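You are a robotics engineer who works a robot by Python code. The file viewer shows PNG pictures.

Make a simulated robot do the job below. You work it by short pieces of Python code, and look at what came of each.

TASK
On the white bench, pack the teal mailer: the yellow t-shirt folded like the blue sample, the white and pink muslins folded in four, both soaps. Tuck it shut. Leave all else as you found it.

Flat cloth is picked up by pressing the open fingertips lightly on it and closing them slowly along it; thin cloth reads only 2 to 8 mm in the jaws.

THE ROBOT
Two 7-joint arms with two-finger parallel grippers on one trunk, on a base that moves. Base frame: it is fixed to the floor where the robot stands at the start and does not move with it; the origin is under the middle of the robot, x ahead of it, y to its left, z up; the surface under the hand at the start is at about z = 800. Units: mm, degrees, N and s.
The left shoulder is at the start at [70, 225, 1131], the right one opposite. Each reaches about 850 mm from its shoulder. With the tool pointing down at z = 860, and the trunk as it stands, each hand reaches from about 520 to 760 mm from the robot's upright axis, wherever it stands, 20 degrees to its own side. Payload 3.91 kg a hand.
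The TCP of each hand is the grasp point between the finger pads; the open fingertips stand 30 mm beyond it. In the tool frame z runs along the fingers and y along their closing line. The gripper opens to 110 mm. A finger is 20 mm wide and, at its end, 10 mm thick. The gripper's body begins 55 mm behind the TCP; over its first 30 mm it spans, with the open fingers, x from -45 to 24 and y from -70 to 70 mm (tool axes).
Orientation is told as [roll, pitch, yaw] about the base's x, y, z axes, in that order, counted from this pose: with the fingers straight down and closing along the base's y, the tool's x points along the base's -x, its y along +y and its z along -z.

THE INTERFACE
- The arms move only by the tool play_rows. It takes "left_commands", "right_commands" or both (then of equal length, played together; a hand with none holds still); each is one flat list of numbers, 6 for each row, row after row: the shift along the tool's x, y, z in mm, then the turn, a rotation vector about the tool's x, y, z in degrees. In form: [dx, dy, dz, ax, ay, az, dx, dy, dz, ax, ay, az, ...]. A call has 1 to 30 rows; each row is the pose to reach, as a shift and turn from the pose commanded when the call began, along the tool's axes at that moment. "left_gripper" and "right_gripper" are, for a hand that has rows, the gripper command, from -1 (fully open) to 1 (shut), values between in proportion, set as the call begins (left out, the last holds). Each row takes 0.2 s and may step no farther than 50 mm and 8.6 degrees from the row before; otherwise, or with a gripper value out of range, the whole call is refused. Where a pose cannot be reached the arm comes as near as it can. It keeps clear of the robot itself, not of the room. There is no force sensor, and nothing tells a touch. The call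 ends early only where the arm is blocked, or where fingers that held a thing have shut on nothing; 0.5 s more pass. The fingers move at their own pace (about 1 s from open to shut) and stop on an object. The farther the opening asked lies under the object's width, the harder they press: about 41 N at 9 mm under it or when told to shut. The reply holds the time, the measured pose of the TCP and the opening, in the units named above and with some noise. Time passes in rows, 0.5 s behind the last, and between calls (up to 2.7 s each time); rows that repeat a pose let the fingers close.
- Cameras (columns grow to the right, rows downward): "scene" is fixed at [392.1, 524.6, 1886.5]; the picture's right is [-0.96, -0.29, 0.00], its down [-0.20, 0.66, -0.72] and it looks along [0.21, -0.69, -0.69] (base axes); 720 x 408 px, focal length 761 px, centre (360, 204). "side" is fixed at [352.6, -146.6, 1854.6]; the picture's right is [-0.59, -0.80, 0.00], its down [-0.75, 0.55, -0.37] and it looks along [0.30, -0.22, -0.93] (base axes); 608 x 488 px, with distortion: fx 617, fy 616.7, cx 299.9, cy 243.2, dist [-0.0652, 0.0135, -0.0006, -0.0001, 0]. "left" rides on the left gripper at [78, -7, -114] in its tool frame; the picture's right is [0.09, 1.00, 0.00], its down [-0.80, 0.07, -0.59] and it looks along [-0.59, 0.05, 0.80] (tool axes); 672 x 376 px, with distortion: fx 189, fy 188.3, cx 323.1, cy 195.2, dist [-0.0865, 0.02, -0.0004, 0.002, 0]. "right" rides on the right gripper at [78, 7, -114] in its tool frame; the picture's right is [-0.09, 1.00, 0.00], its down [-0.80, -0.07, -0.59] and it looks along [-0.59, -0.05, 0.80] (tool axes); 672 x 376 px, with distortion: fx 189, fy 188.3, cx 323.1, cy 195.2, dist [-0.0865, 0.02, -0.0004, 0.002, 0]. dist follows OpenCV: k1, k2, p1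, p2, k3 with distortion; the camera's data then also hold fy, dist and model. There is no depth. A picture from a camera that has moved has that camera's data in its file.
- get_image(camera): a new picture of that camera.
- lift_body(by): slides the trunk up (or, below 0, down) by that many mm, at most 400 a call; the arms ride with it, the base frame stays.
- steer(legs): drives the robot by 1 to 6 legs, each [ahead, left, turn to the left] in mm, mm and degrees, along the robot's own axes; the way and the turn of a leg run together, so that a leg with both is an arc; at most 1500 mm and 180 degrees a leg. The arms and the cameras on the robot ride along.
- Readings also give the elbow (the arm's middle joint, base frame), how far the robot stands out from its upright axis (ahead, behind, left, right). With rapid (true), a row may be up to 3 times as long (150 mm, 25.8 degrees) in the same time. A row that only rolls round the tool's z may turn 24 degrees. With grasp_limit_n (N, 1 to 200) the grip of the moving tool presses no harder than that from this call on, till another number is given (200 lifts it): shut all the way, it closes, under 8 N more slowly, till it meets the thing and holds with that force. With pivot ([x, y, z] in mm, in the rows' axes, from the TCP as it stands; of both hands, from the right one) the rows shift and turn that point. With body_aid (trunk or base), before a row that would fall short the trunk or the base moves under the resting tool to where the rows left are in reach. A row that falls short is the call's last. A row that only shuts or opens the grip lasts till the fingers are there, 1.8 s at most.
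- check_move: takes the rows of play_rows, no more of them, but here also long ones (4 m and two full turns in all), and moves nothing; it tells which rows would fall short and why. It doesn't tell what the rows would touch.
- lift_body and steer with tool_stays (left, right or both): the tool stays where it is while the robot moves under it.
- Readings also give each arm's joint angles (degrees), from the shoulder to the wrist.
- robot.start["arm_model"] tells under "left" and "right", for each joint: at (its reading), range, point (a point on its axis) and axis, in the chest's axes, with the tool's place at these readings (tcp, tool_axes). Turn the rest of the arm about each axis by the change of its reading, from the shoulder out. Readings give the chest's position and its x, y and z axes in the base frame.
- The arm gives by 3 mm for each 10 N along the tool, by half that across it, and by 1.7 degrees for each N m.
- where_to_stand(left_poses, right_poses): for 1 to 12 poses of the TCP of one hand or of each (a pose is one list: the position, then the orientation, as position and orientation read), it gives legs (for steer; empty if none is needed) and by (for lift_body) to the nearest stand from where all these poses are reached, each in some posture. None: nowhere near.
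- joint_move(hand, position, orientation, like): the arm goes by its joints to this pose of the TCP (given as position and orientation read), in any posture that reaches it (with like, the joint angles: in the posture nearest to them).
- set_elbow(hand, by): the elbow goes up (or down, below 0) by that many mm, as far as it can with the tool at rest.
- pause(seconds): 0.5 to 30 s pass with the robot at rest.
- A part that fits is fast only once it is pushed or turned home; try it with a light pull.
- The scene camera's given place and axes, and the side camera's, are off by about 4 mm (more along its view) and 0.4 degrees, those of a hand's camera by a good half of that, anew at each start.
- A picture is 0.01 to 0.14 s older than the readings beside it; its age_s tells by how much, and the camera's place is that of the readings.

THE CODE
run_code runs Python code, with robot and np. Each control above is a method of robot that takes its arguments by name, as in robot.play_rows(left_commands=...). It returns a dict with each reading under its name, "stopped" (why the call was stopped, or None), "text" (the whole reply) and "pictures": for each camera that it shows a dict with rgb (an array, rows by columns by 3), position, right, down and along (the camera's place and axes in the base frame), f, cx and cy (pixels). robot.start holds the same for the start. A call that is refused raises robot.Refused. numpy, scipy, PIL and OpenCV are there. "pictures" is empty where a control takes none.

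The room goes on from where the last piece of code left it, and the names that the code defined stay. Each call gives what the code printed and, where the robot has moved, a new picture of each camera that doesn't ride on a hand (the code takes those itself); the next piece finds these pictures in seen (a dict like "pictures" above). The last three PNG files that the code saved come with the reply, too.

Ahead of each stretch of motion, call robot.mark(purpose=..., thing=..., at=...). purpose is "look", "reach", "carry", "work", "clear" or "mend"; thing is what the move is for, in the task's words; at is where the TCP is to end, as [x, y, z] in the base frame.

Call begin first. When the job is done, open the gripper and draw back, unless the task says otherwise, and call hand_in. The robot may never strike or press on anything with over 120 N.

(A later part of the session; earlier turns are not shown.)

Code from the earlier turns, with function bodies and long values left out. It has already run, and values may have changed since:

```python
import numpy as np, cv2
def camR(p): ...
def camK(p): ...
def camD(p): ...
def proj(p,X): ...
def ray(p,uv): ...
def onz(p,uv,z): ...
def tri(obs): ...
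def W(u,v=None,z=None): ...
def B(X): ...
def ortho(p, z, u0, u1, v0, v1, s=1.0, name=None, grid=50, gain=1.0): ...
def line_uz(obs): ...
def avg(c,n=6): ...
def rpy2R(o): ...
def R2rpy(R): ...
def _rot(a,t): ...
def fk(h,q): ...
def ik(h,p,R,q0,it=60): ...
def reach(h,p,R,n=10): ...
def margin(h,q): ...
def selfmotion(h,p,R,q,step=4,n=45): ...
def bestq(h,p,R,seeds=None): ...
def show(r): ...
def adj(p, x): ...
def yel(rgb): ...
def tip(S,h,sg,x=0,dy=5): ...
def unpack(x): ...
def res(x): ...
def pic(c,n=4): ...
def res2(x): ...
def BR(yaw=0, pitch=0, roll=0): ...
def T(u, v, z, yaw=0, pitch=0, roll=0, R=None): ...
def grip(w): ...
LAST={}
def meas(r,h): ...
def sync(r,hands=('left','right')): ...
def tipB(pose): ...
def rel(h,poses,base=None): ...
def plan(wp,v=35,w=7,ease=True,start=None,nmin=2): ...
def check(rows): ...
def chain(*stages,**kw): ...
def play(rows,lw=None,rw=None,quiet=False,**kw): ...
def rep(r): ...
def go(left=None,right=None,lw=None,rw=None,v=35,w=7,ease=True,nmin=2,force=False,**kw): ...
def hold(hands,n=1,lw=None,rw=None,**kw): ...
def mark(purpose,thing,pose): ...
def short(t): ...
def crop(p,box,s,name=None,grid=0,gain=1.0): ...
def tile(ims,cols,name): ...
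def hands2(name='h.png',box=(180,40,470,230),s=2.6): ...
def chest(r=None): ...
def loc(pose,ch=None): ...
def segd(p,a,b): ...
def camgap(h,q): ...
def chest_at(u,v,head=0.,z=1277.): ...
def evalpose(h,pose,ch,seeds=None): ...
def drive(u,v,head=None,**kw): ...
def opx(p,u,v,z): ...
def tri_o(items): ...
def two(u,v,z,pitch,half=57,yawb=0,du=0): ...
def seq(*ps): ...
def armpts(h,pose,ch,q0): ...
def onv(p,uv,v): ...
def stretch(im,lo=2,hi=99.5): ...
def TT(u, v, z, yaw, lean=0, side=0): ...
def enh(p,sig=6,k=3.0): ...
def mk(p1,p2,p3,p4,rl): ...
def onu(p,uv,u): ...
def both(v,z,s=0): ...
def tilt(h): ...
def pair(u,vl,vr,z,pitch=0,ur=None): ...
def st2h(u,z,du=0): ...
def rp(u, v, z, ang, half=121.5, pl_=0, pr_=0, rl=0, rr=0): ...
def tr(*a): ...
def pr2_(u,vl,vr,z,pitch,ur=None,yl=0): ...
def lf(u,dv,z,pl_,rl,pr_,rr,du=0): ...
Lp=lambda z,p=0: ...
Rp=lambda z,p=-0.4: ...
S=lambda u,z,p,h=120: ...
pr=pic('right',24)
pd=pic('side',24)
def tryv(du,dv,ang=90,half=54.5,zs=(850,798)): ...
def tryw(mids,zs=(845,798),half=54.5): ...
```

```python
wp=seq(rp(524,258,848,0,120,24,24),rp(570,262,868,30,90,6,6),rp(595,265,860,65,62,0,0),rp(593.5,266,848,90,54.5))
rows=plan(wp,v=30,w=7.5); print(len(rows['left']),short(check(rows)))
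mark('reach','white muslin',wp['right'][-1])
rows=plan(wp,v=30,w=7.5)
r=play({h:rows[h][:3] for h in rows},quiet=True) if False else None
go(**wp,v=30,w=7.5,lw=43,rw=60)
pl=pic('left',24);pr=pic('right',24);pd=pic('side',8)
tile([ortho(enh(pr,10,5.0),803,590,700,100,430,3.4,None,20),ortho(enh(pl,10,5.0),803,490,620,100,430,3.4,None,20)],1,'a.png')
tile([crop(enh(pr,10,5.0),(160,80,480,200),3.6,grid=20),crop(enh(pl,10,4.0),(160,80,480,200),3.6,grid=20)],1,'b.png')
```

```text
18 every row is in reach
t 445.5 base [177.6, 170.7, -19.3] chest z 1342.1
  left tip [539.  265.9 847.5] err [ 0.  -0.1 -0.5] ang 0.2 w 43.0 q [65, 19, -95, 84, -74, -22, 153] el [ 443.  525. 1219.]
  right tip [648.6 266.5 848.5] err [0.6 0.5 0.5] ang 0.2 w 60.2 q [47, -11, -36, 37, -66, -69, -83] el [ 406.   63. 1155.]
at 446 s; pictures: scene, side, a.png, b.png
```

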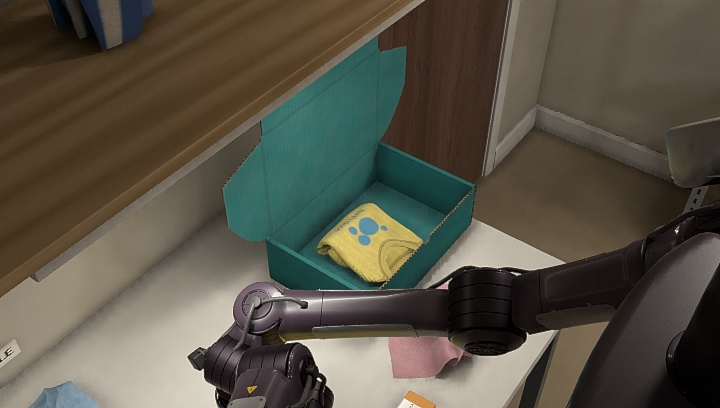

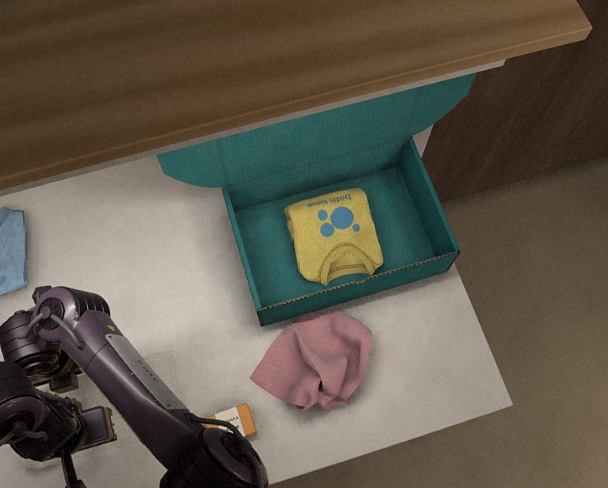

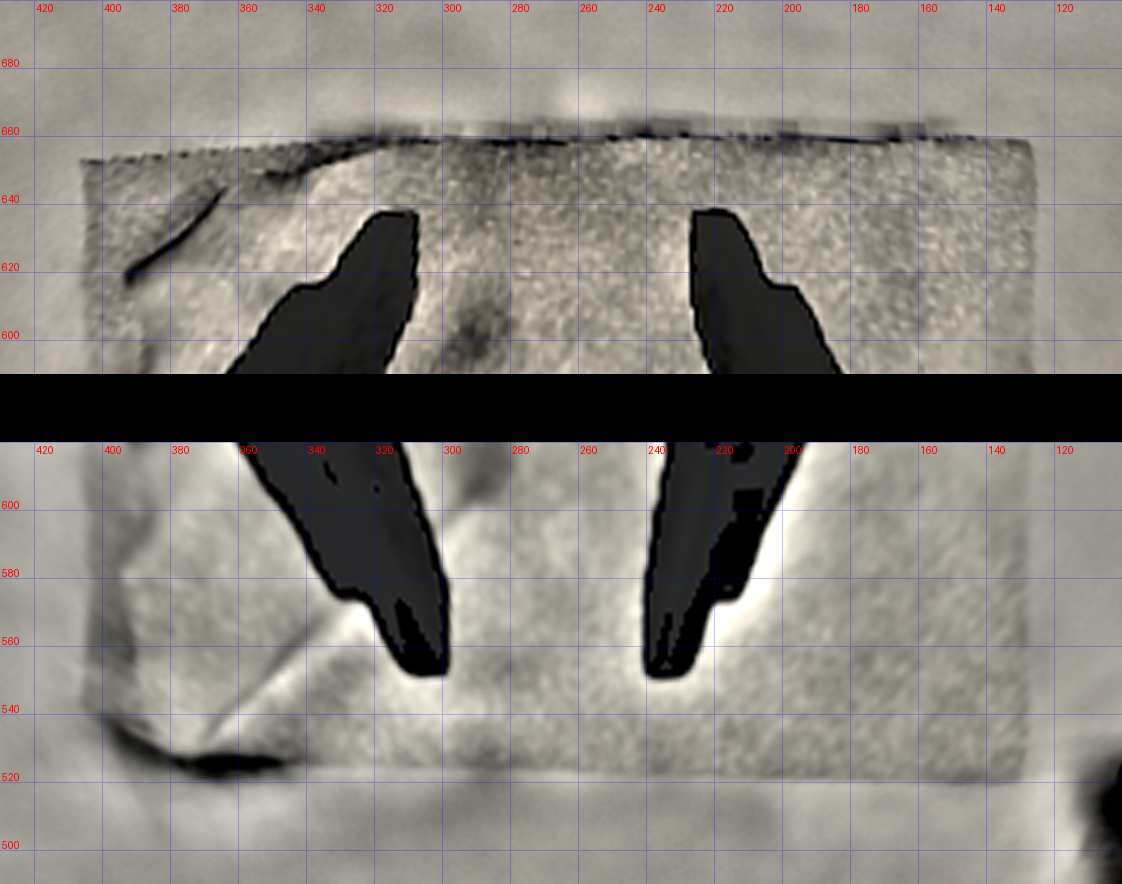

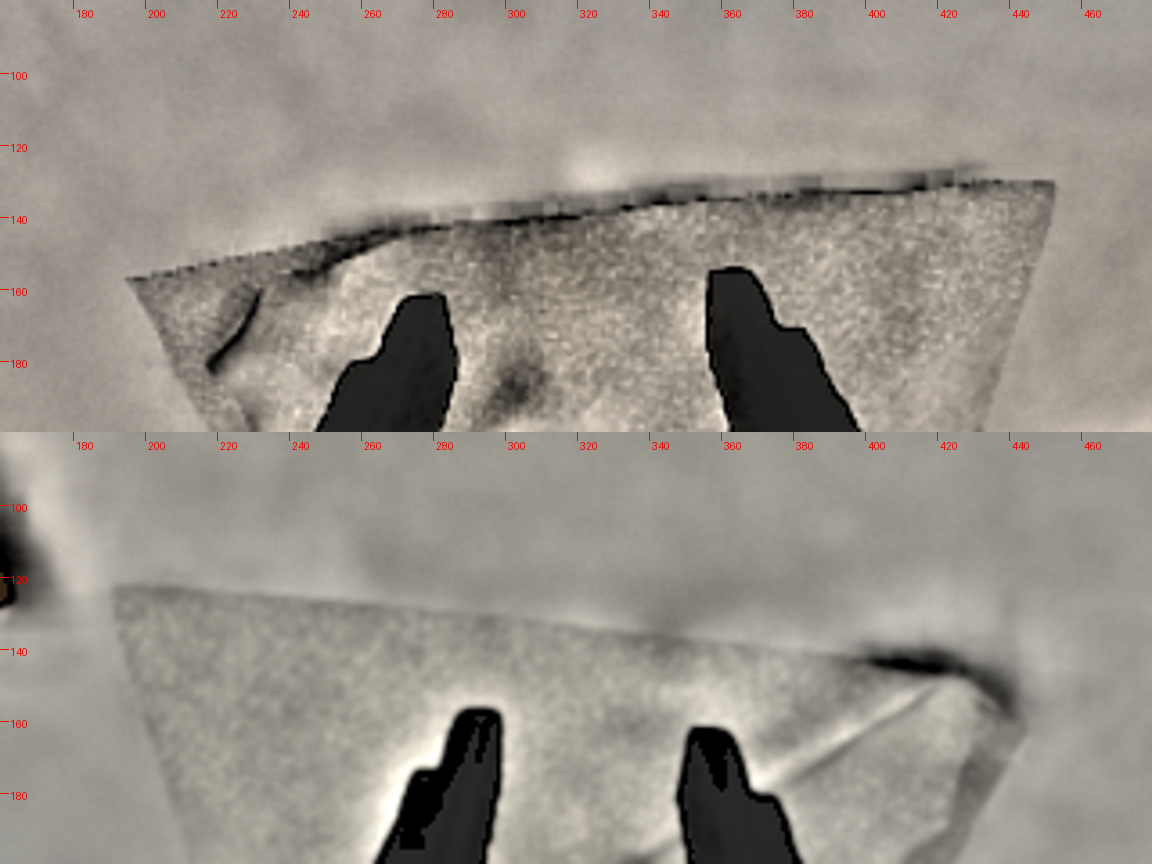

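```python
P=rp(593.5,266.5,800.2,90,54.5)
mark('reach','white muslin',P['right'])
go(**seq(rp(593.5,266.5,815,90,54.5),P),v=[14,7],lw=70,rw=70,nmin=6)
print(tilt('left'),tilt('right'))
hold(['left','right'],14,lw=0,rw=0,grasp_limit_n=7)
pl=pic('left',8);pr=pic('right',8)
tile([crop(enh(pr,8,2.0),(200,110,440,230),4.6,grid=20),crop(enh(pl,8,2.0),(200,110,440,230),4.6,grid=20)],1,'b.png')
```

```text
t 447.0 base [177.6, 170.7, -19.3] chest z 1342.3
  left tip [538.8 266.5 801.4] err [-0.2  0.   1.2] ang 0.1 w 70.0 q [61, 17, -97, 77, -68, -23, 147] el [ 435.  515. 1199.]
  right tip [648.4 267.3 802.3] err [0.4 0.8 2.1] ang 0.3 w 70.0 q [48, -12, -42, 28, -54, -61, -93] el [ 406.   72. 1159.]
closing line [0. 1.] rises 0.10 deg; lean of fingers u -0.10 v 0.10 closing line [ 0.01 -1.  ] rises 0.00 deg; lean of fingers u 0.00 v 0.00
t 454.1 base [177.6, 170.7, -19.3] chest z 1342.2
  left tip [539.1 266.4 801.3] err [ 0.1 -0.1  1.1] ang 0.1 w 13.4 q [61, 17, -97, 77, -68, -24, 147] el [ 435.  516. 1199.]
  right tip [649.  267.6 802.2] err [1.  1.1 2. ] ang 0.3 w 15.5 q [48, -12, -42, 27, -54, -61, -93] el [ 407.   73. 1159.]
at 454 s; pictures: scene, side, b.png
```

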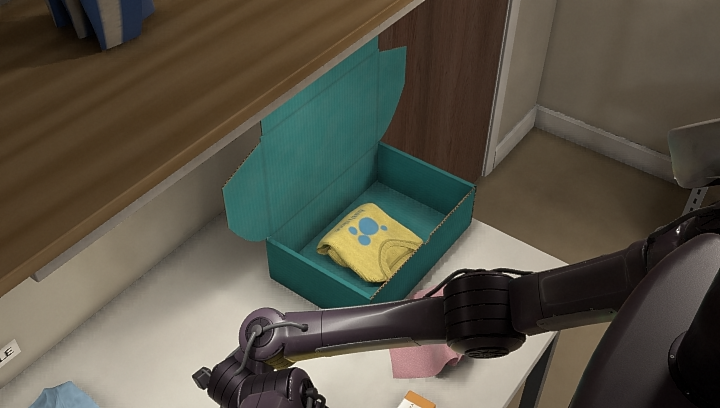

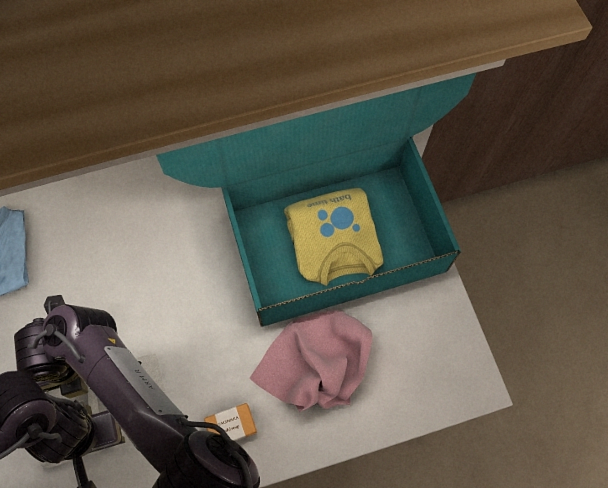

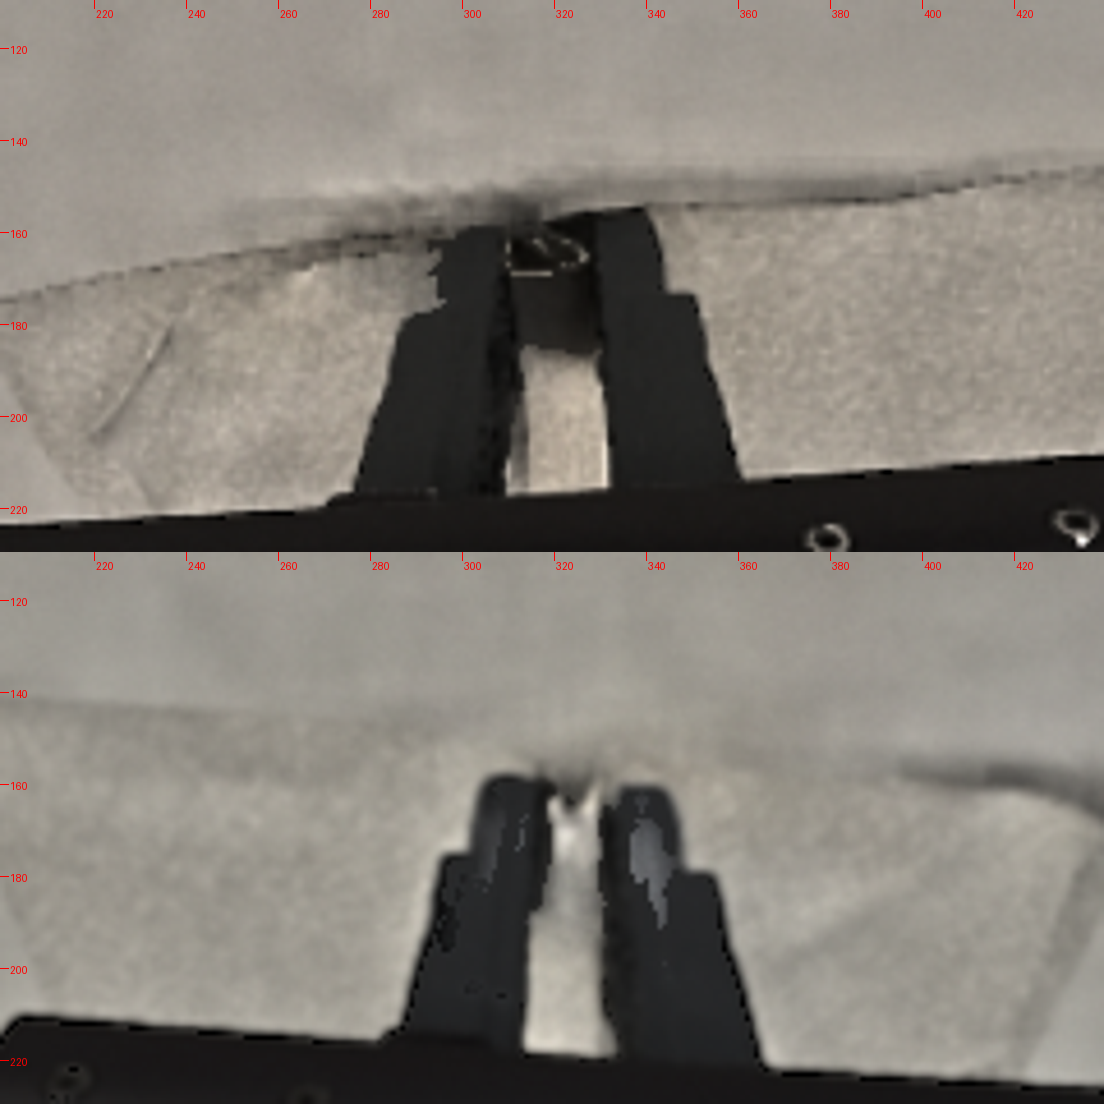

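```python
pl=pic('left',30);pr=pic('right',30)
def gam(p,g=0.5,k=1.0):
    q=dict(p); q['rgb']=np.clip(255*k*(p['rgb']/255.)**g,0,255).astype(np.uint8); return q
tile([crop(gam(pr,.6,1.5),(285,140,365,220),7,grid=10),crop(gam(pl,1.2,1.1),(285,140,365,220),7,grid=10)],2,'b.png')
tile([ortho(enh(pr,10,3.0),803,590,700,100,430,3.4,None,20),ortho(enh(pl,10,3.0),803,490,620,100,430,3.4,None,20)],1,'a.png')
```

```text
at 454 s; pictures: b.png, a.png
```

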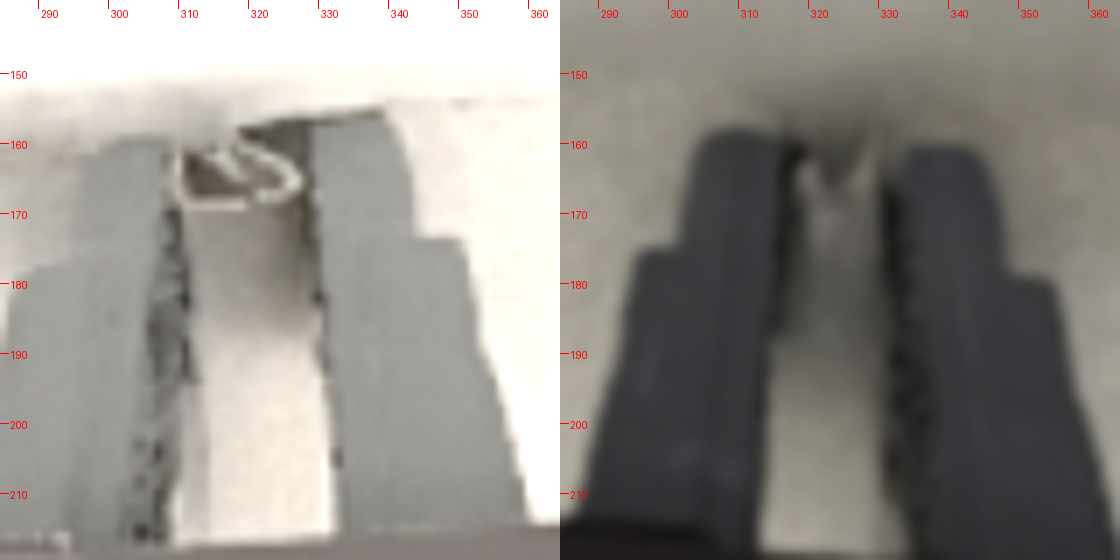

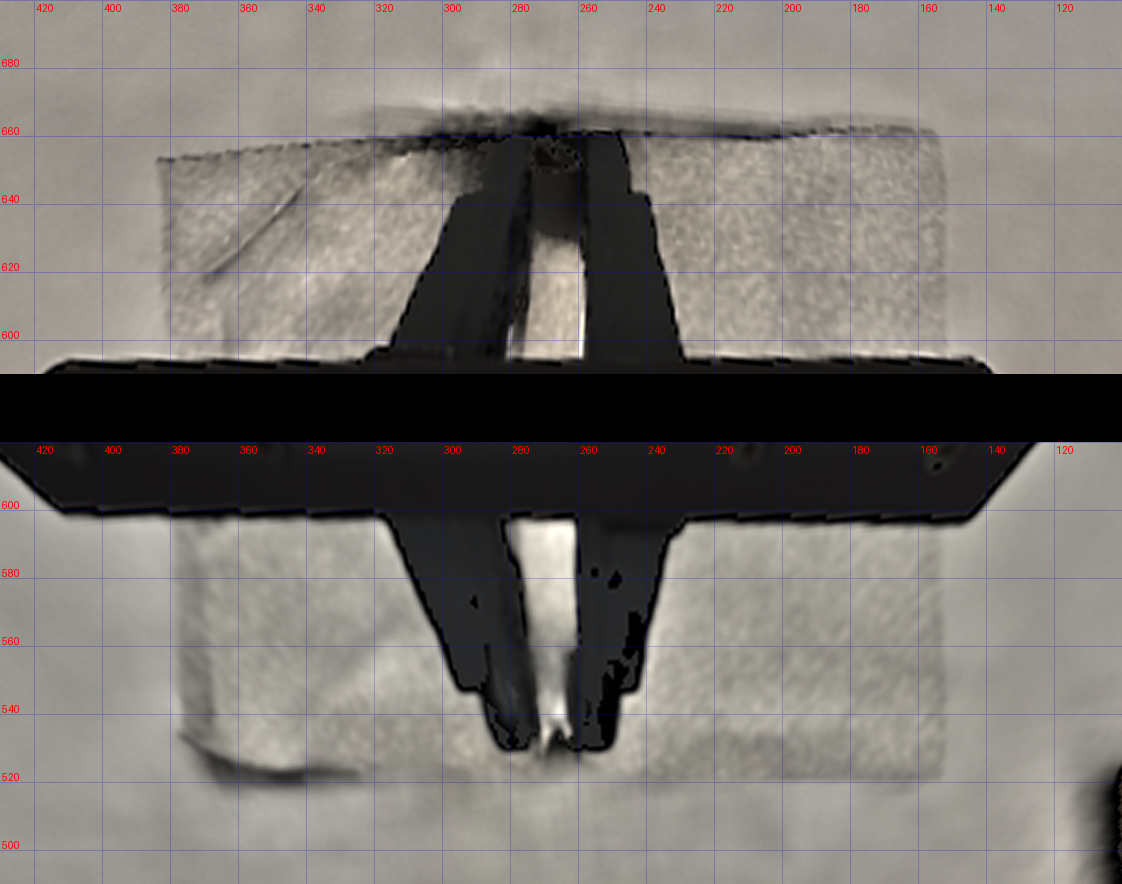

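```python
mark('mend','white muslin',rp(593.5,259.5,800.2,90,54.5)['right'])
hold(['left','right'],3,lw=70,rw=70,quiet=True)
go(**seq(rp(593.5,265,807,90,54.5),rp(593.5,259.5,807,90,54.5)),v=5,nmin=3,quiet=True)
pl=pic('left',16);pr=pic('right',16)
tile([ortho(enh(pr,10,3.0),803,590,700,100,430,3.4,None,20),ortho(enh(pl,10,3.0),803,490,620,100,430,3.4,None,20)],1,'a.png')
rep(LAST['r'])
```

```text
t 456.8 base [177.6, 170.7, -19.3] chest z 1342.1
  left tip [539.2 259.4 806.5] err [ 0.2 -0.1 -0.5] ang 0.1 w 69.9 q [61, 16, -96, 77, -69, -24, 148] el [ 436.  512. 1199.]
  right tip [648.7 259.8 807.3] err [0.7 0.3 0.3] ang 0.2 w 69.4 q [47, -10, -41, 31, -57, -62, -90] el [ 406.   64. 1155.]
at 457 s; pictures: scene, side, a.png
```

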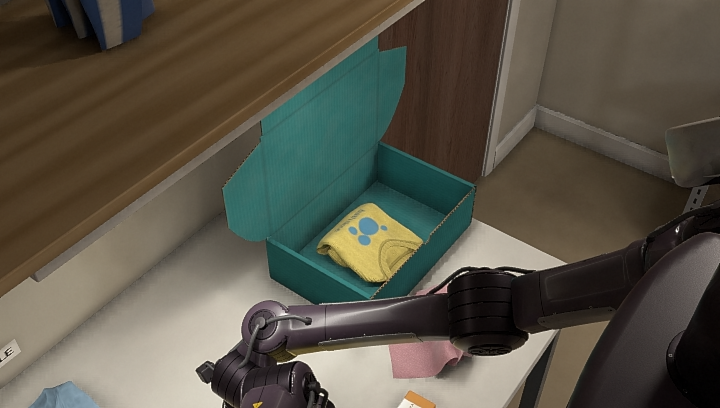

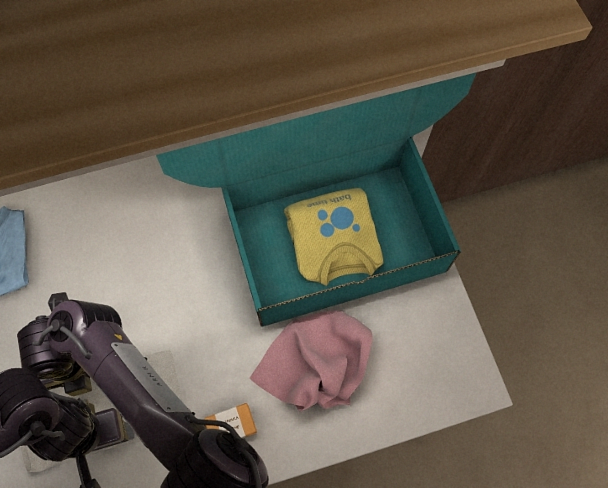

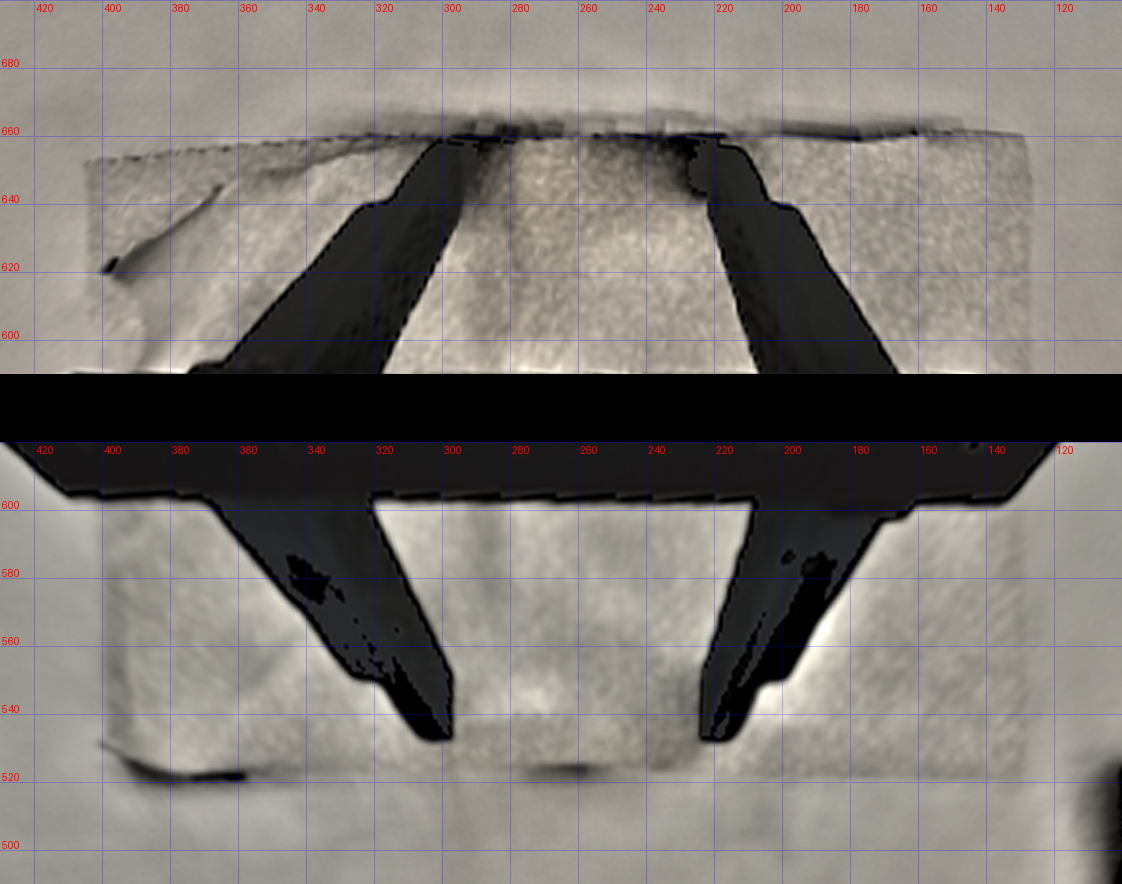

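```python
P=rp(593.5,259.5,800.0,90,54.5)
go(**seq(P),v=5,nmin=2,quiet=True)
hold(['left','right'],12,lw=0,rw=0,grasp_limit_n=7)
pl=pic('left',24);pr=pic('right',24)
tile([crop(gam(pr,.6,1.5),(285,140,365,220),7,grid=10),crop(gam(pl,1.2,1.1),(285,140,365,220),7,grid=10)],2,'b.png')
tile([ortho(enh(pr,10,3.0),803,590,700,100,430,3.4,None,20),ortho(enh(pl,10,3.0),803,490,620,100,430,3.4,None,20)],1,'a.png')
```

```text
t 465.1 base [177.6, 170.7, -19.3] chest z 1342.8
  left tip [539.7 258.7 801.2] err [ 0.7 -0.8  1.2] ang 0.3 w 2.9 q [62, 16, -98, 76, -67, -23, 147] el [ 437.  510. 1200.]
  right tip [648.9 260.8 802.4] err [0.9 1.3 2.4] ang 0.3 w 13.8 q [48, -11, -42, 29, -55, -61, -91] el [ 406.   66. 1157.]
at 465 s; pictures: scene, side, b.png, a.png
```

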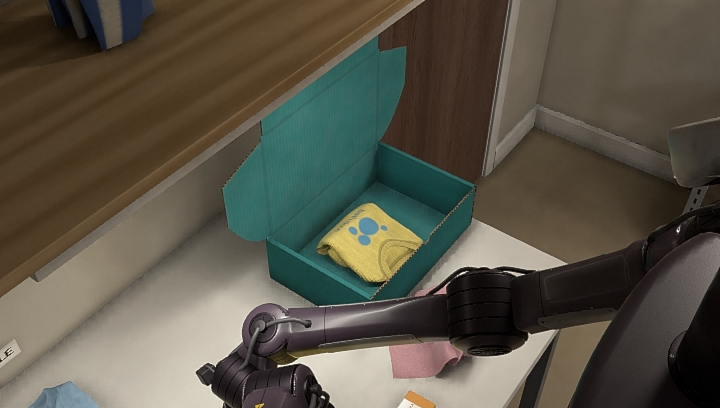

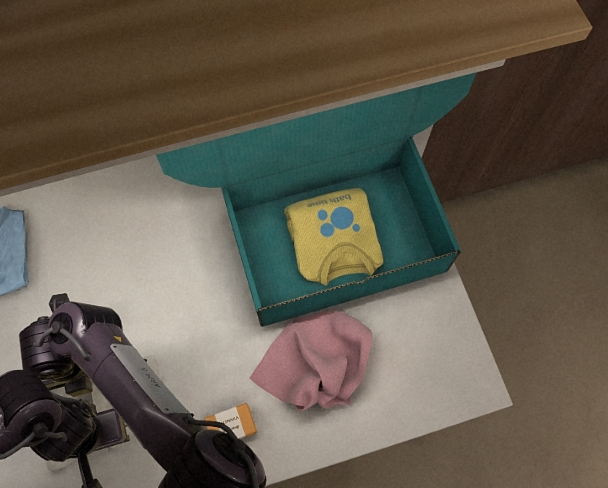

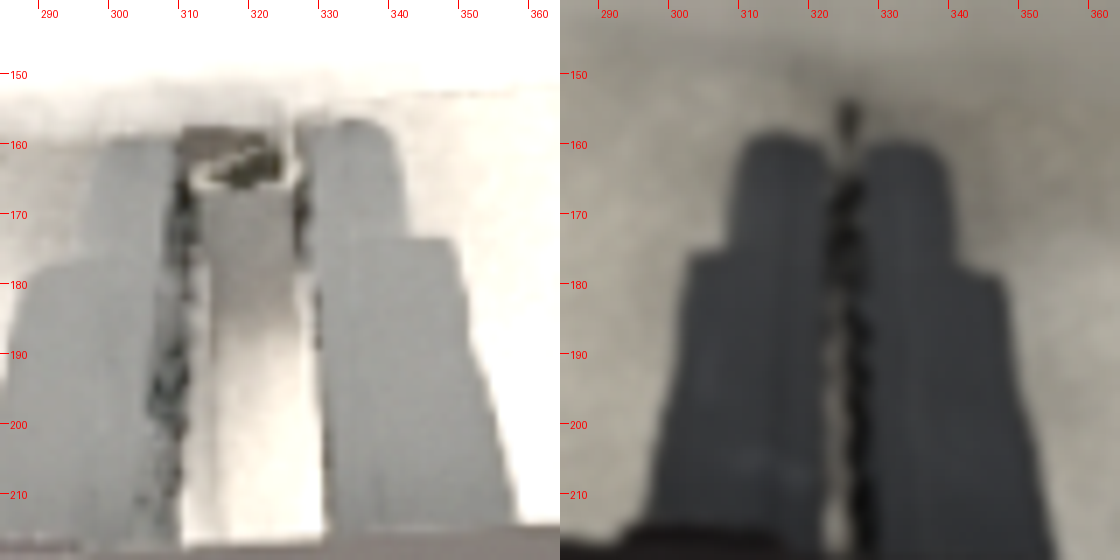

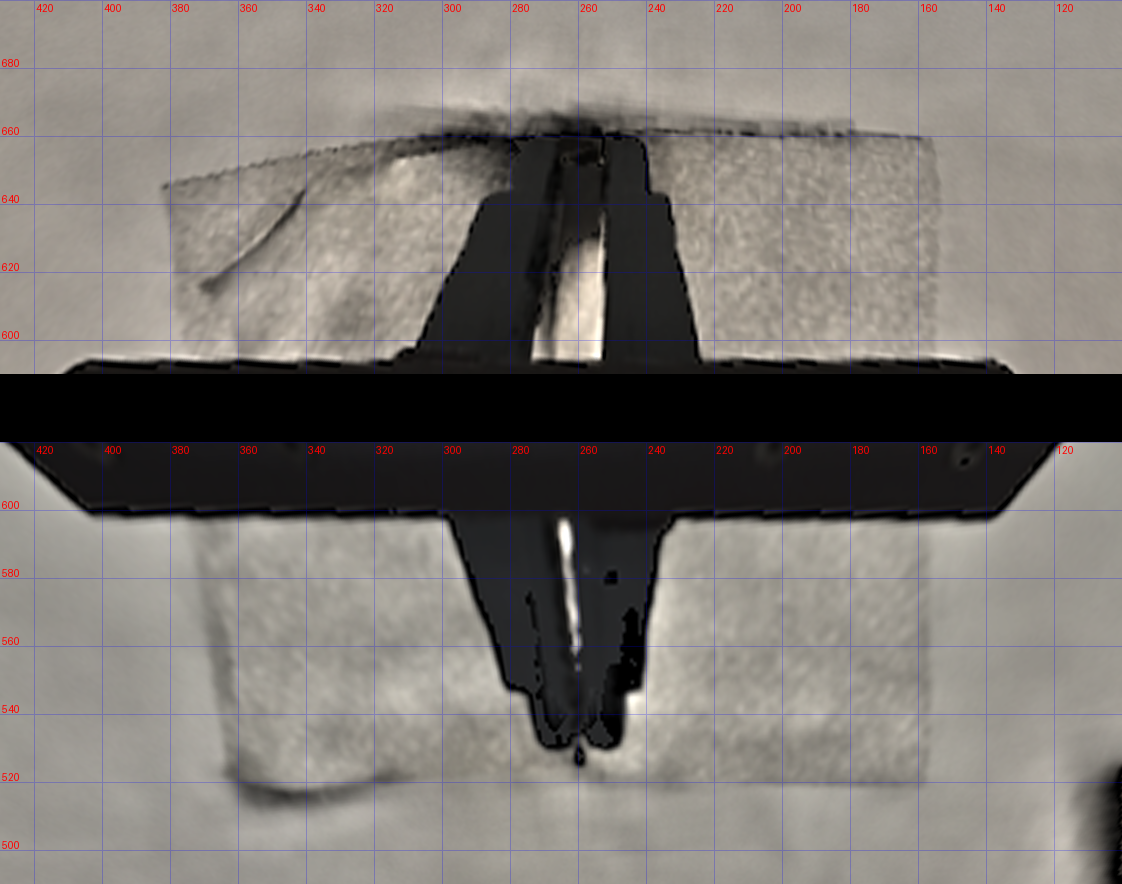

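```python
hold(['left'],2,lw=0,grasp_limit_n=22,quiet=True)
hold(['right'],3,rw=36,grasp_limit_n=7)
pr=pic('right',24)
tile([crop(gam(pr,.6,1.5),(280,140,360,220),7,grid=10),crop(gam(pr,1.0,1.2),(280,140,360,220),7,grid=10)],2,'b.png')
```

```text
t 467.3 base [177.6, 170.7, -19.3] chest z 1342.8
  left tip [539.6 258.7 801.2] err [ 0.6 -0.8  1.2] ang 0.2 w 2.9 q [62, 16, -98, 76, -67, -23, 147] el [ 437.  509. 1200.]
  right tip [648.6 260.4 802.2] err [0.6 0.9 2.2] ang 0.3 w 35.5 q [48, -11, -42, 29, -55, -61, -91] el [ 406.   65. 1156.]
at 467 s; pictures: scene, side, b.png
```

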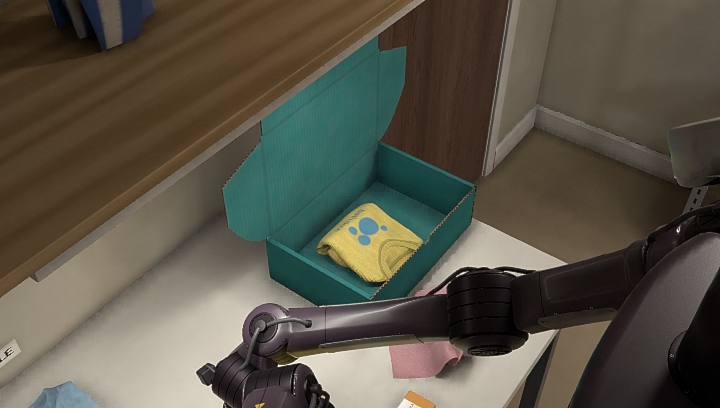

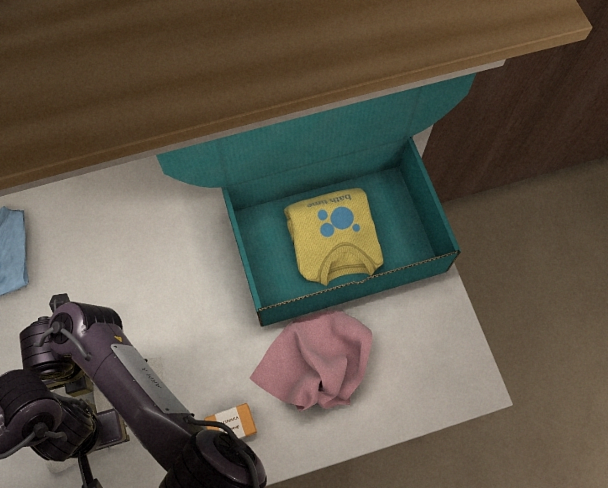

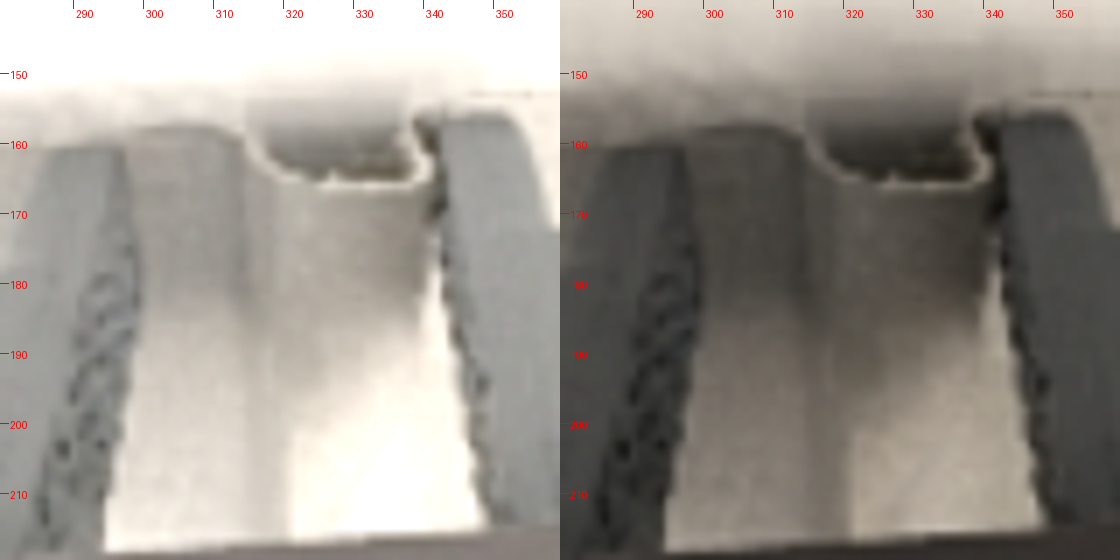

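```python
RF=lambda v,z,u=648: T(u,v,z,yaw=180)
go(right=[RF(259.5,810)],rw=44,v=4,nmin=4)
pr=pic('right',24)
tile([crop(gam(pr,.6,1.5),(280,140,360,220),7,grid=10),crop(gam(pr,1.0,1.2),(280,140,360,220),7,grid=10)],2,'b.png')
ortho(enh(pr,10,3.0),803,590,700,100,430,3.4,'a.png',20)
```

```text
t 468.4 base [177.6, 170.7, -19.3] chest z 1342.7
  left tip [539.5 258.7 801.2] err [ 0.5 -0.8  1.2] ang 0.1 w 2.9 q [62, 16, -98, 76, -67, -23, 147] el [ 437.  509. 1200.]
  right tip [648.4 260.1 810. ] err [0.4 0.6 0. ] ang 0.3 w 43.5 q [47, -10, -41, 31, -58, -62, -89] el [ 405.   63. 1155.]
at 468 s; pictures: scene, side, b.png, a.png
```

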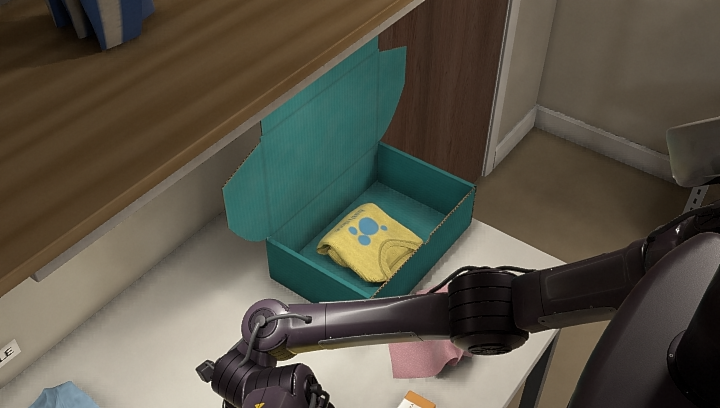

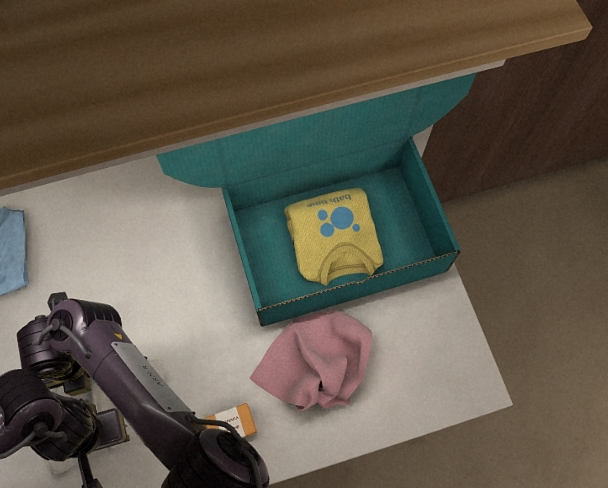

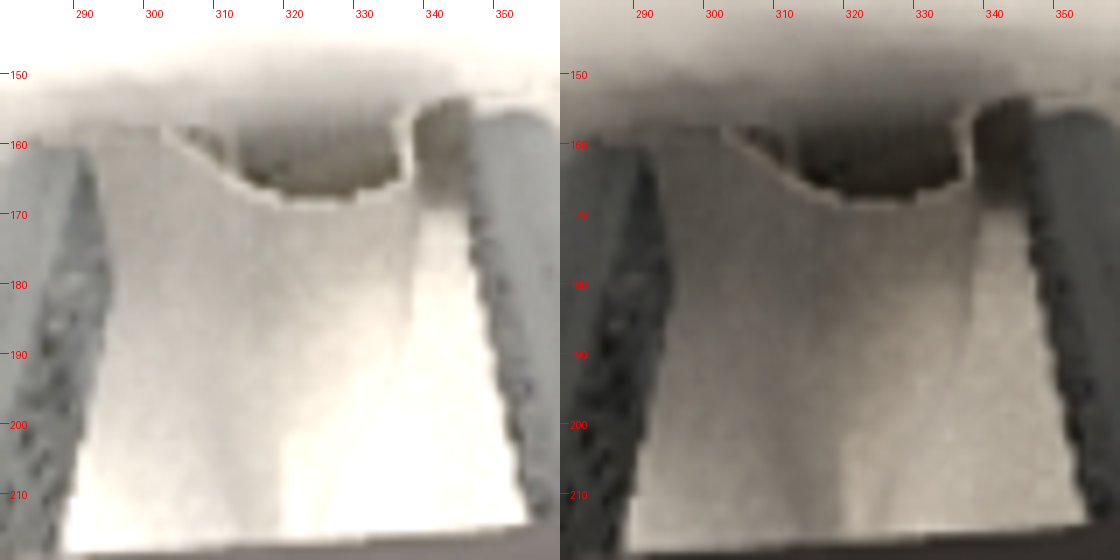

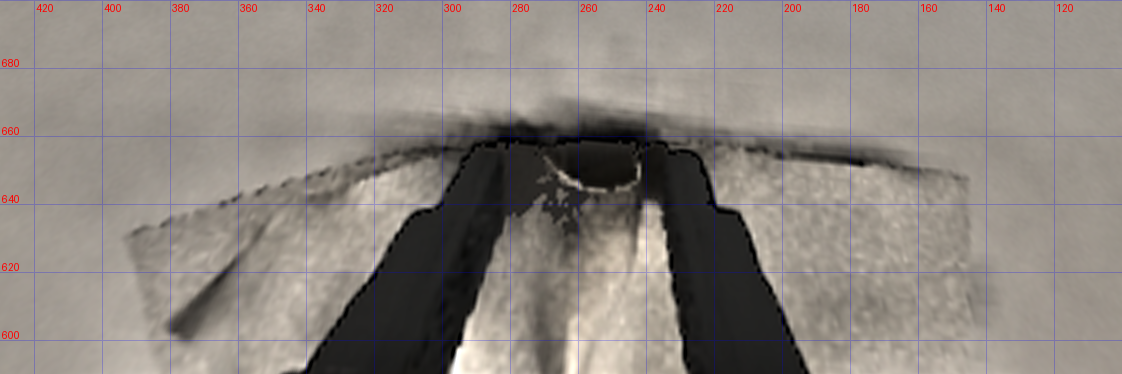

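```python
go(right=[RF(259,805.3)],v=4,nmin=2,quiet=True)
hold(['right'],8,rw=0,grasp_limit_n=7)
pr=pic('right',24)
tile([crop(gam(pr,.6,1.5),(280,140,360,220),7,grid=10),crop(gam(pr,1.0,1.2),(280,140,360,220),7,grid=10)],2,'b.png')
ortho(enh(pr,10,3.0),803,590,700,100,430,3.4,'a.png',20)
```

```text
t 472.9 base [177.6, 170.7, -19.3] chest z 1342.7
  left tip [539.5 258.7 801.2] err [ 0.5 -0.8  1.2] ang 0.1 w 2.9 q [62, 16, -98, 76, -67, -23, 147] el [ 437.  509. 1200.]
  right tip [648.3 259.6 805.6] err [0.3 0.6 0.3] ang 0.0 w 13.4 q [47, -10, -42, 30, -56, -62, -90] el [ 406.   64. 1156.]
at 473 s; pictures: scene, side, b.png, a.png
```

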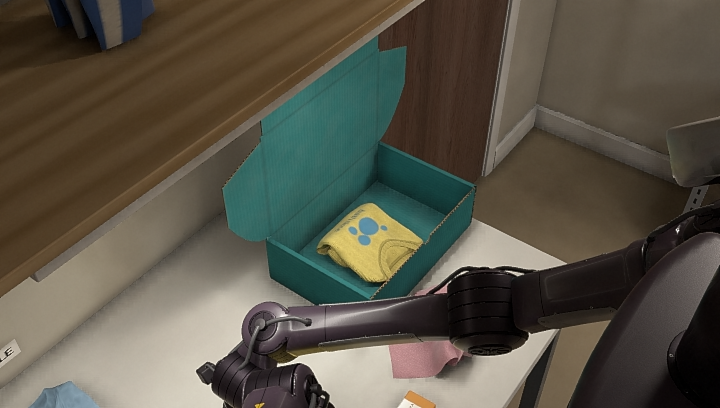

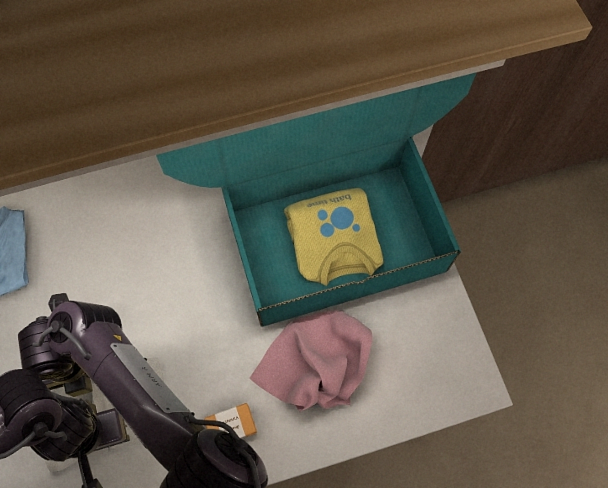

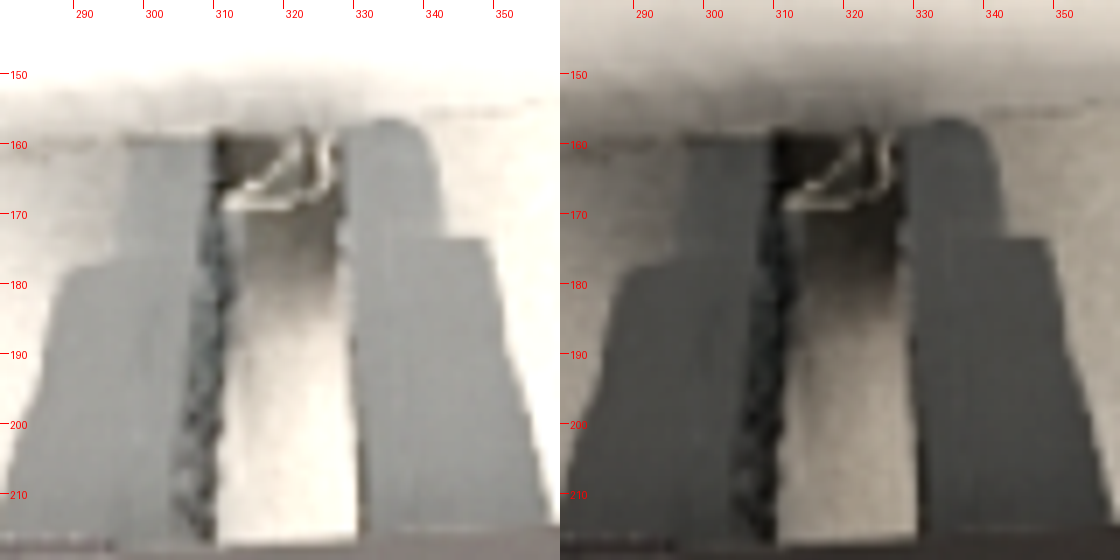

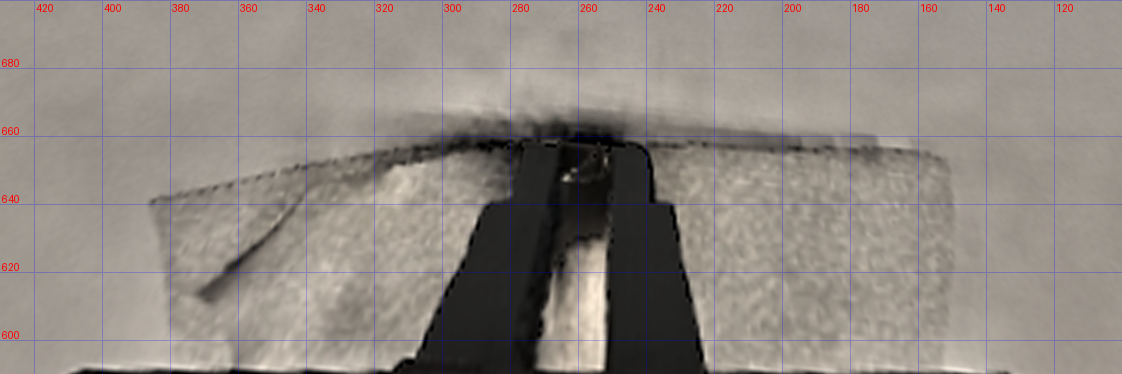

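```python
hold(['left'],1,lw=0,grasp_limit_n=22,quiet=True) if False else None
LN=lambda z,p=0,v=259.5,u=539: T(u,v,z,yaw=0,pitch=p)
go(left=[LN(806),LN(820,5)],right=[RF(259,811),RF(259,820)],rw=56,v=5,w=2,nmin=5)
pr=pic('right',24)
tile([crop(gam(pr,.6,1.5),(275,135,365,215),6.3,grid=10),crop(gam(pr,1.0,1.2),(275,135,365,215),6.3,grid=10)],2,'b.png')
ortho(enh(pr,10,3.0),803,590,700,100,430,3.4,'a.png',20)
```

```text
t 474.4 base [177.6, 170.7, -19.3] chest z 1342.7
  left tip [539.  259.4 819.8] err [-0.  -0.1 -0.2] ang 0.3 w 2.9 q [62, 18, -98, 83, -68, -28, 152] el [ 437.  523. 1206.]
  right tip [648.4 259.5 820.4] err [0.4 0.5 0.4] ang 0.2 w 56.1 q [47, -10, -40, 33, -60, -64, -87] el [ 407.   61. 1156.]
at 474 s; pictures: scene, side, b.png, a.png
```

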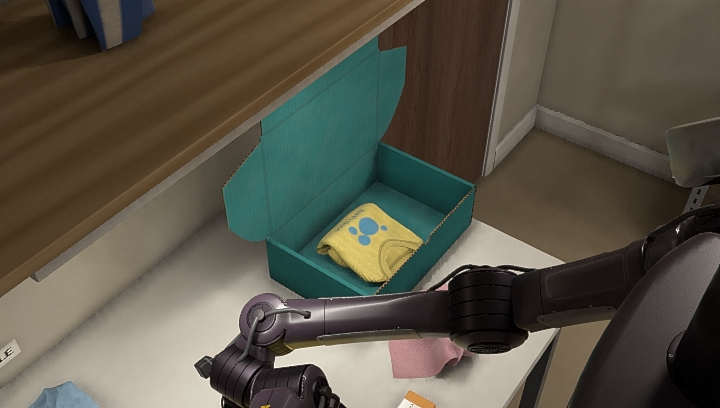

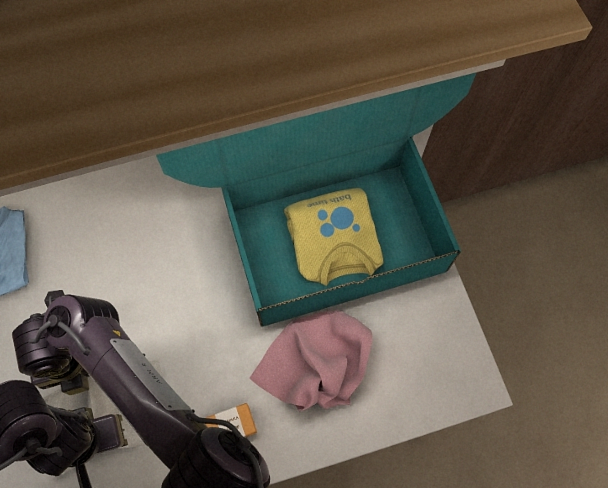

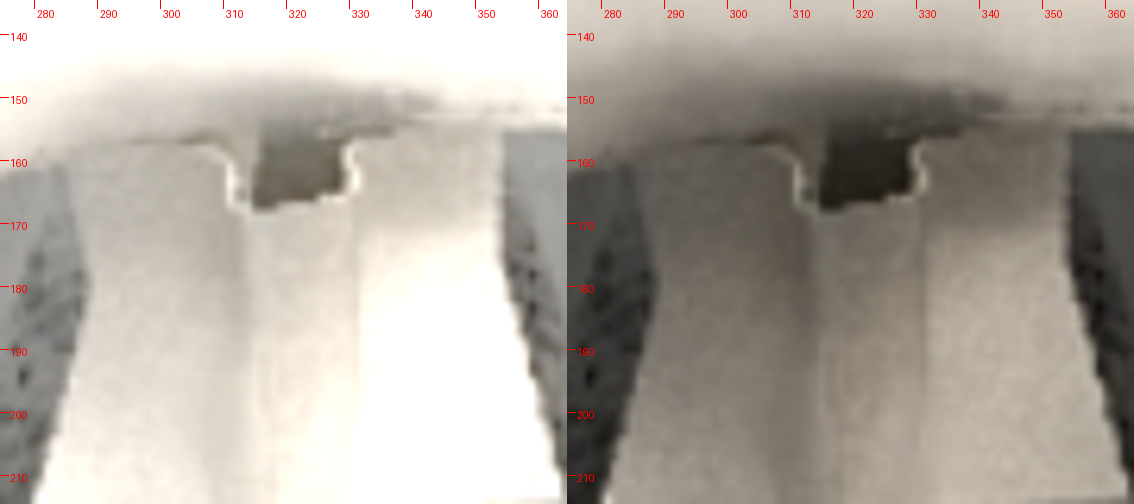

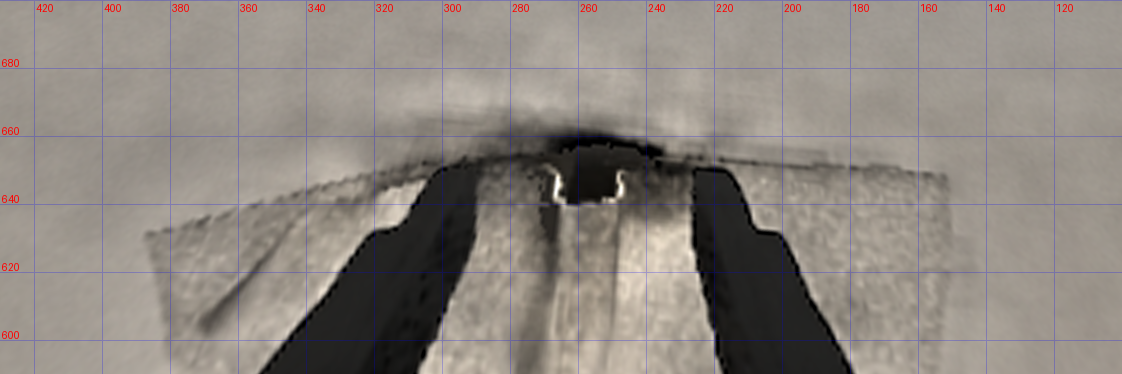

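```python
go(left=[LN(810,2),LN(803)],right=[RF(259,810),RF(259,800.3)],v=6,w=2,nmin=4,quiet=True)
hold(['right'],2,rw=78,grasp_limit_n=7,quiet=True)
go(right=[RF(259,818)],v=7,nmin=3)
pr=pic('right',24)
tile([crop(gam(pr,.6,1.5),(275,135,365,215),6.3,grid=10),crop(enh(pr,10,3.0),(275,135,365,215),6.3,grid=10)],2,'b.png')
ortho(enh(pr,10,3.0),803,590,700,100,430,3.4,'a.png',20)
```

```text
t 478.4 base [177.6, 170.7, -19.3] chest z 1342.7
  left tip [539.2 259.4 803.2] err [ 0.2 -0.1  0.2] ang 0.2 w 2.9 q [61, 16, -97, 76, -68, -24, 148] el [ 437.  510. 1199.]
  right tip [648.8 259.7 817.9] err [ 0.8  0.7 -0.1] ang 0.2 w 78.0 q [48, -10, -41, 32, -60, -63, -87] el [ 407.   63. 1157.]
at 478 s; pictures: scene, side, b.png, a.png
```

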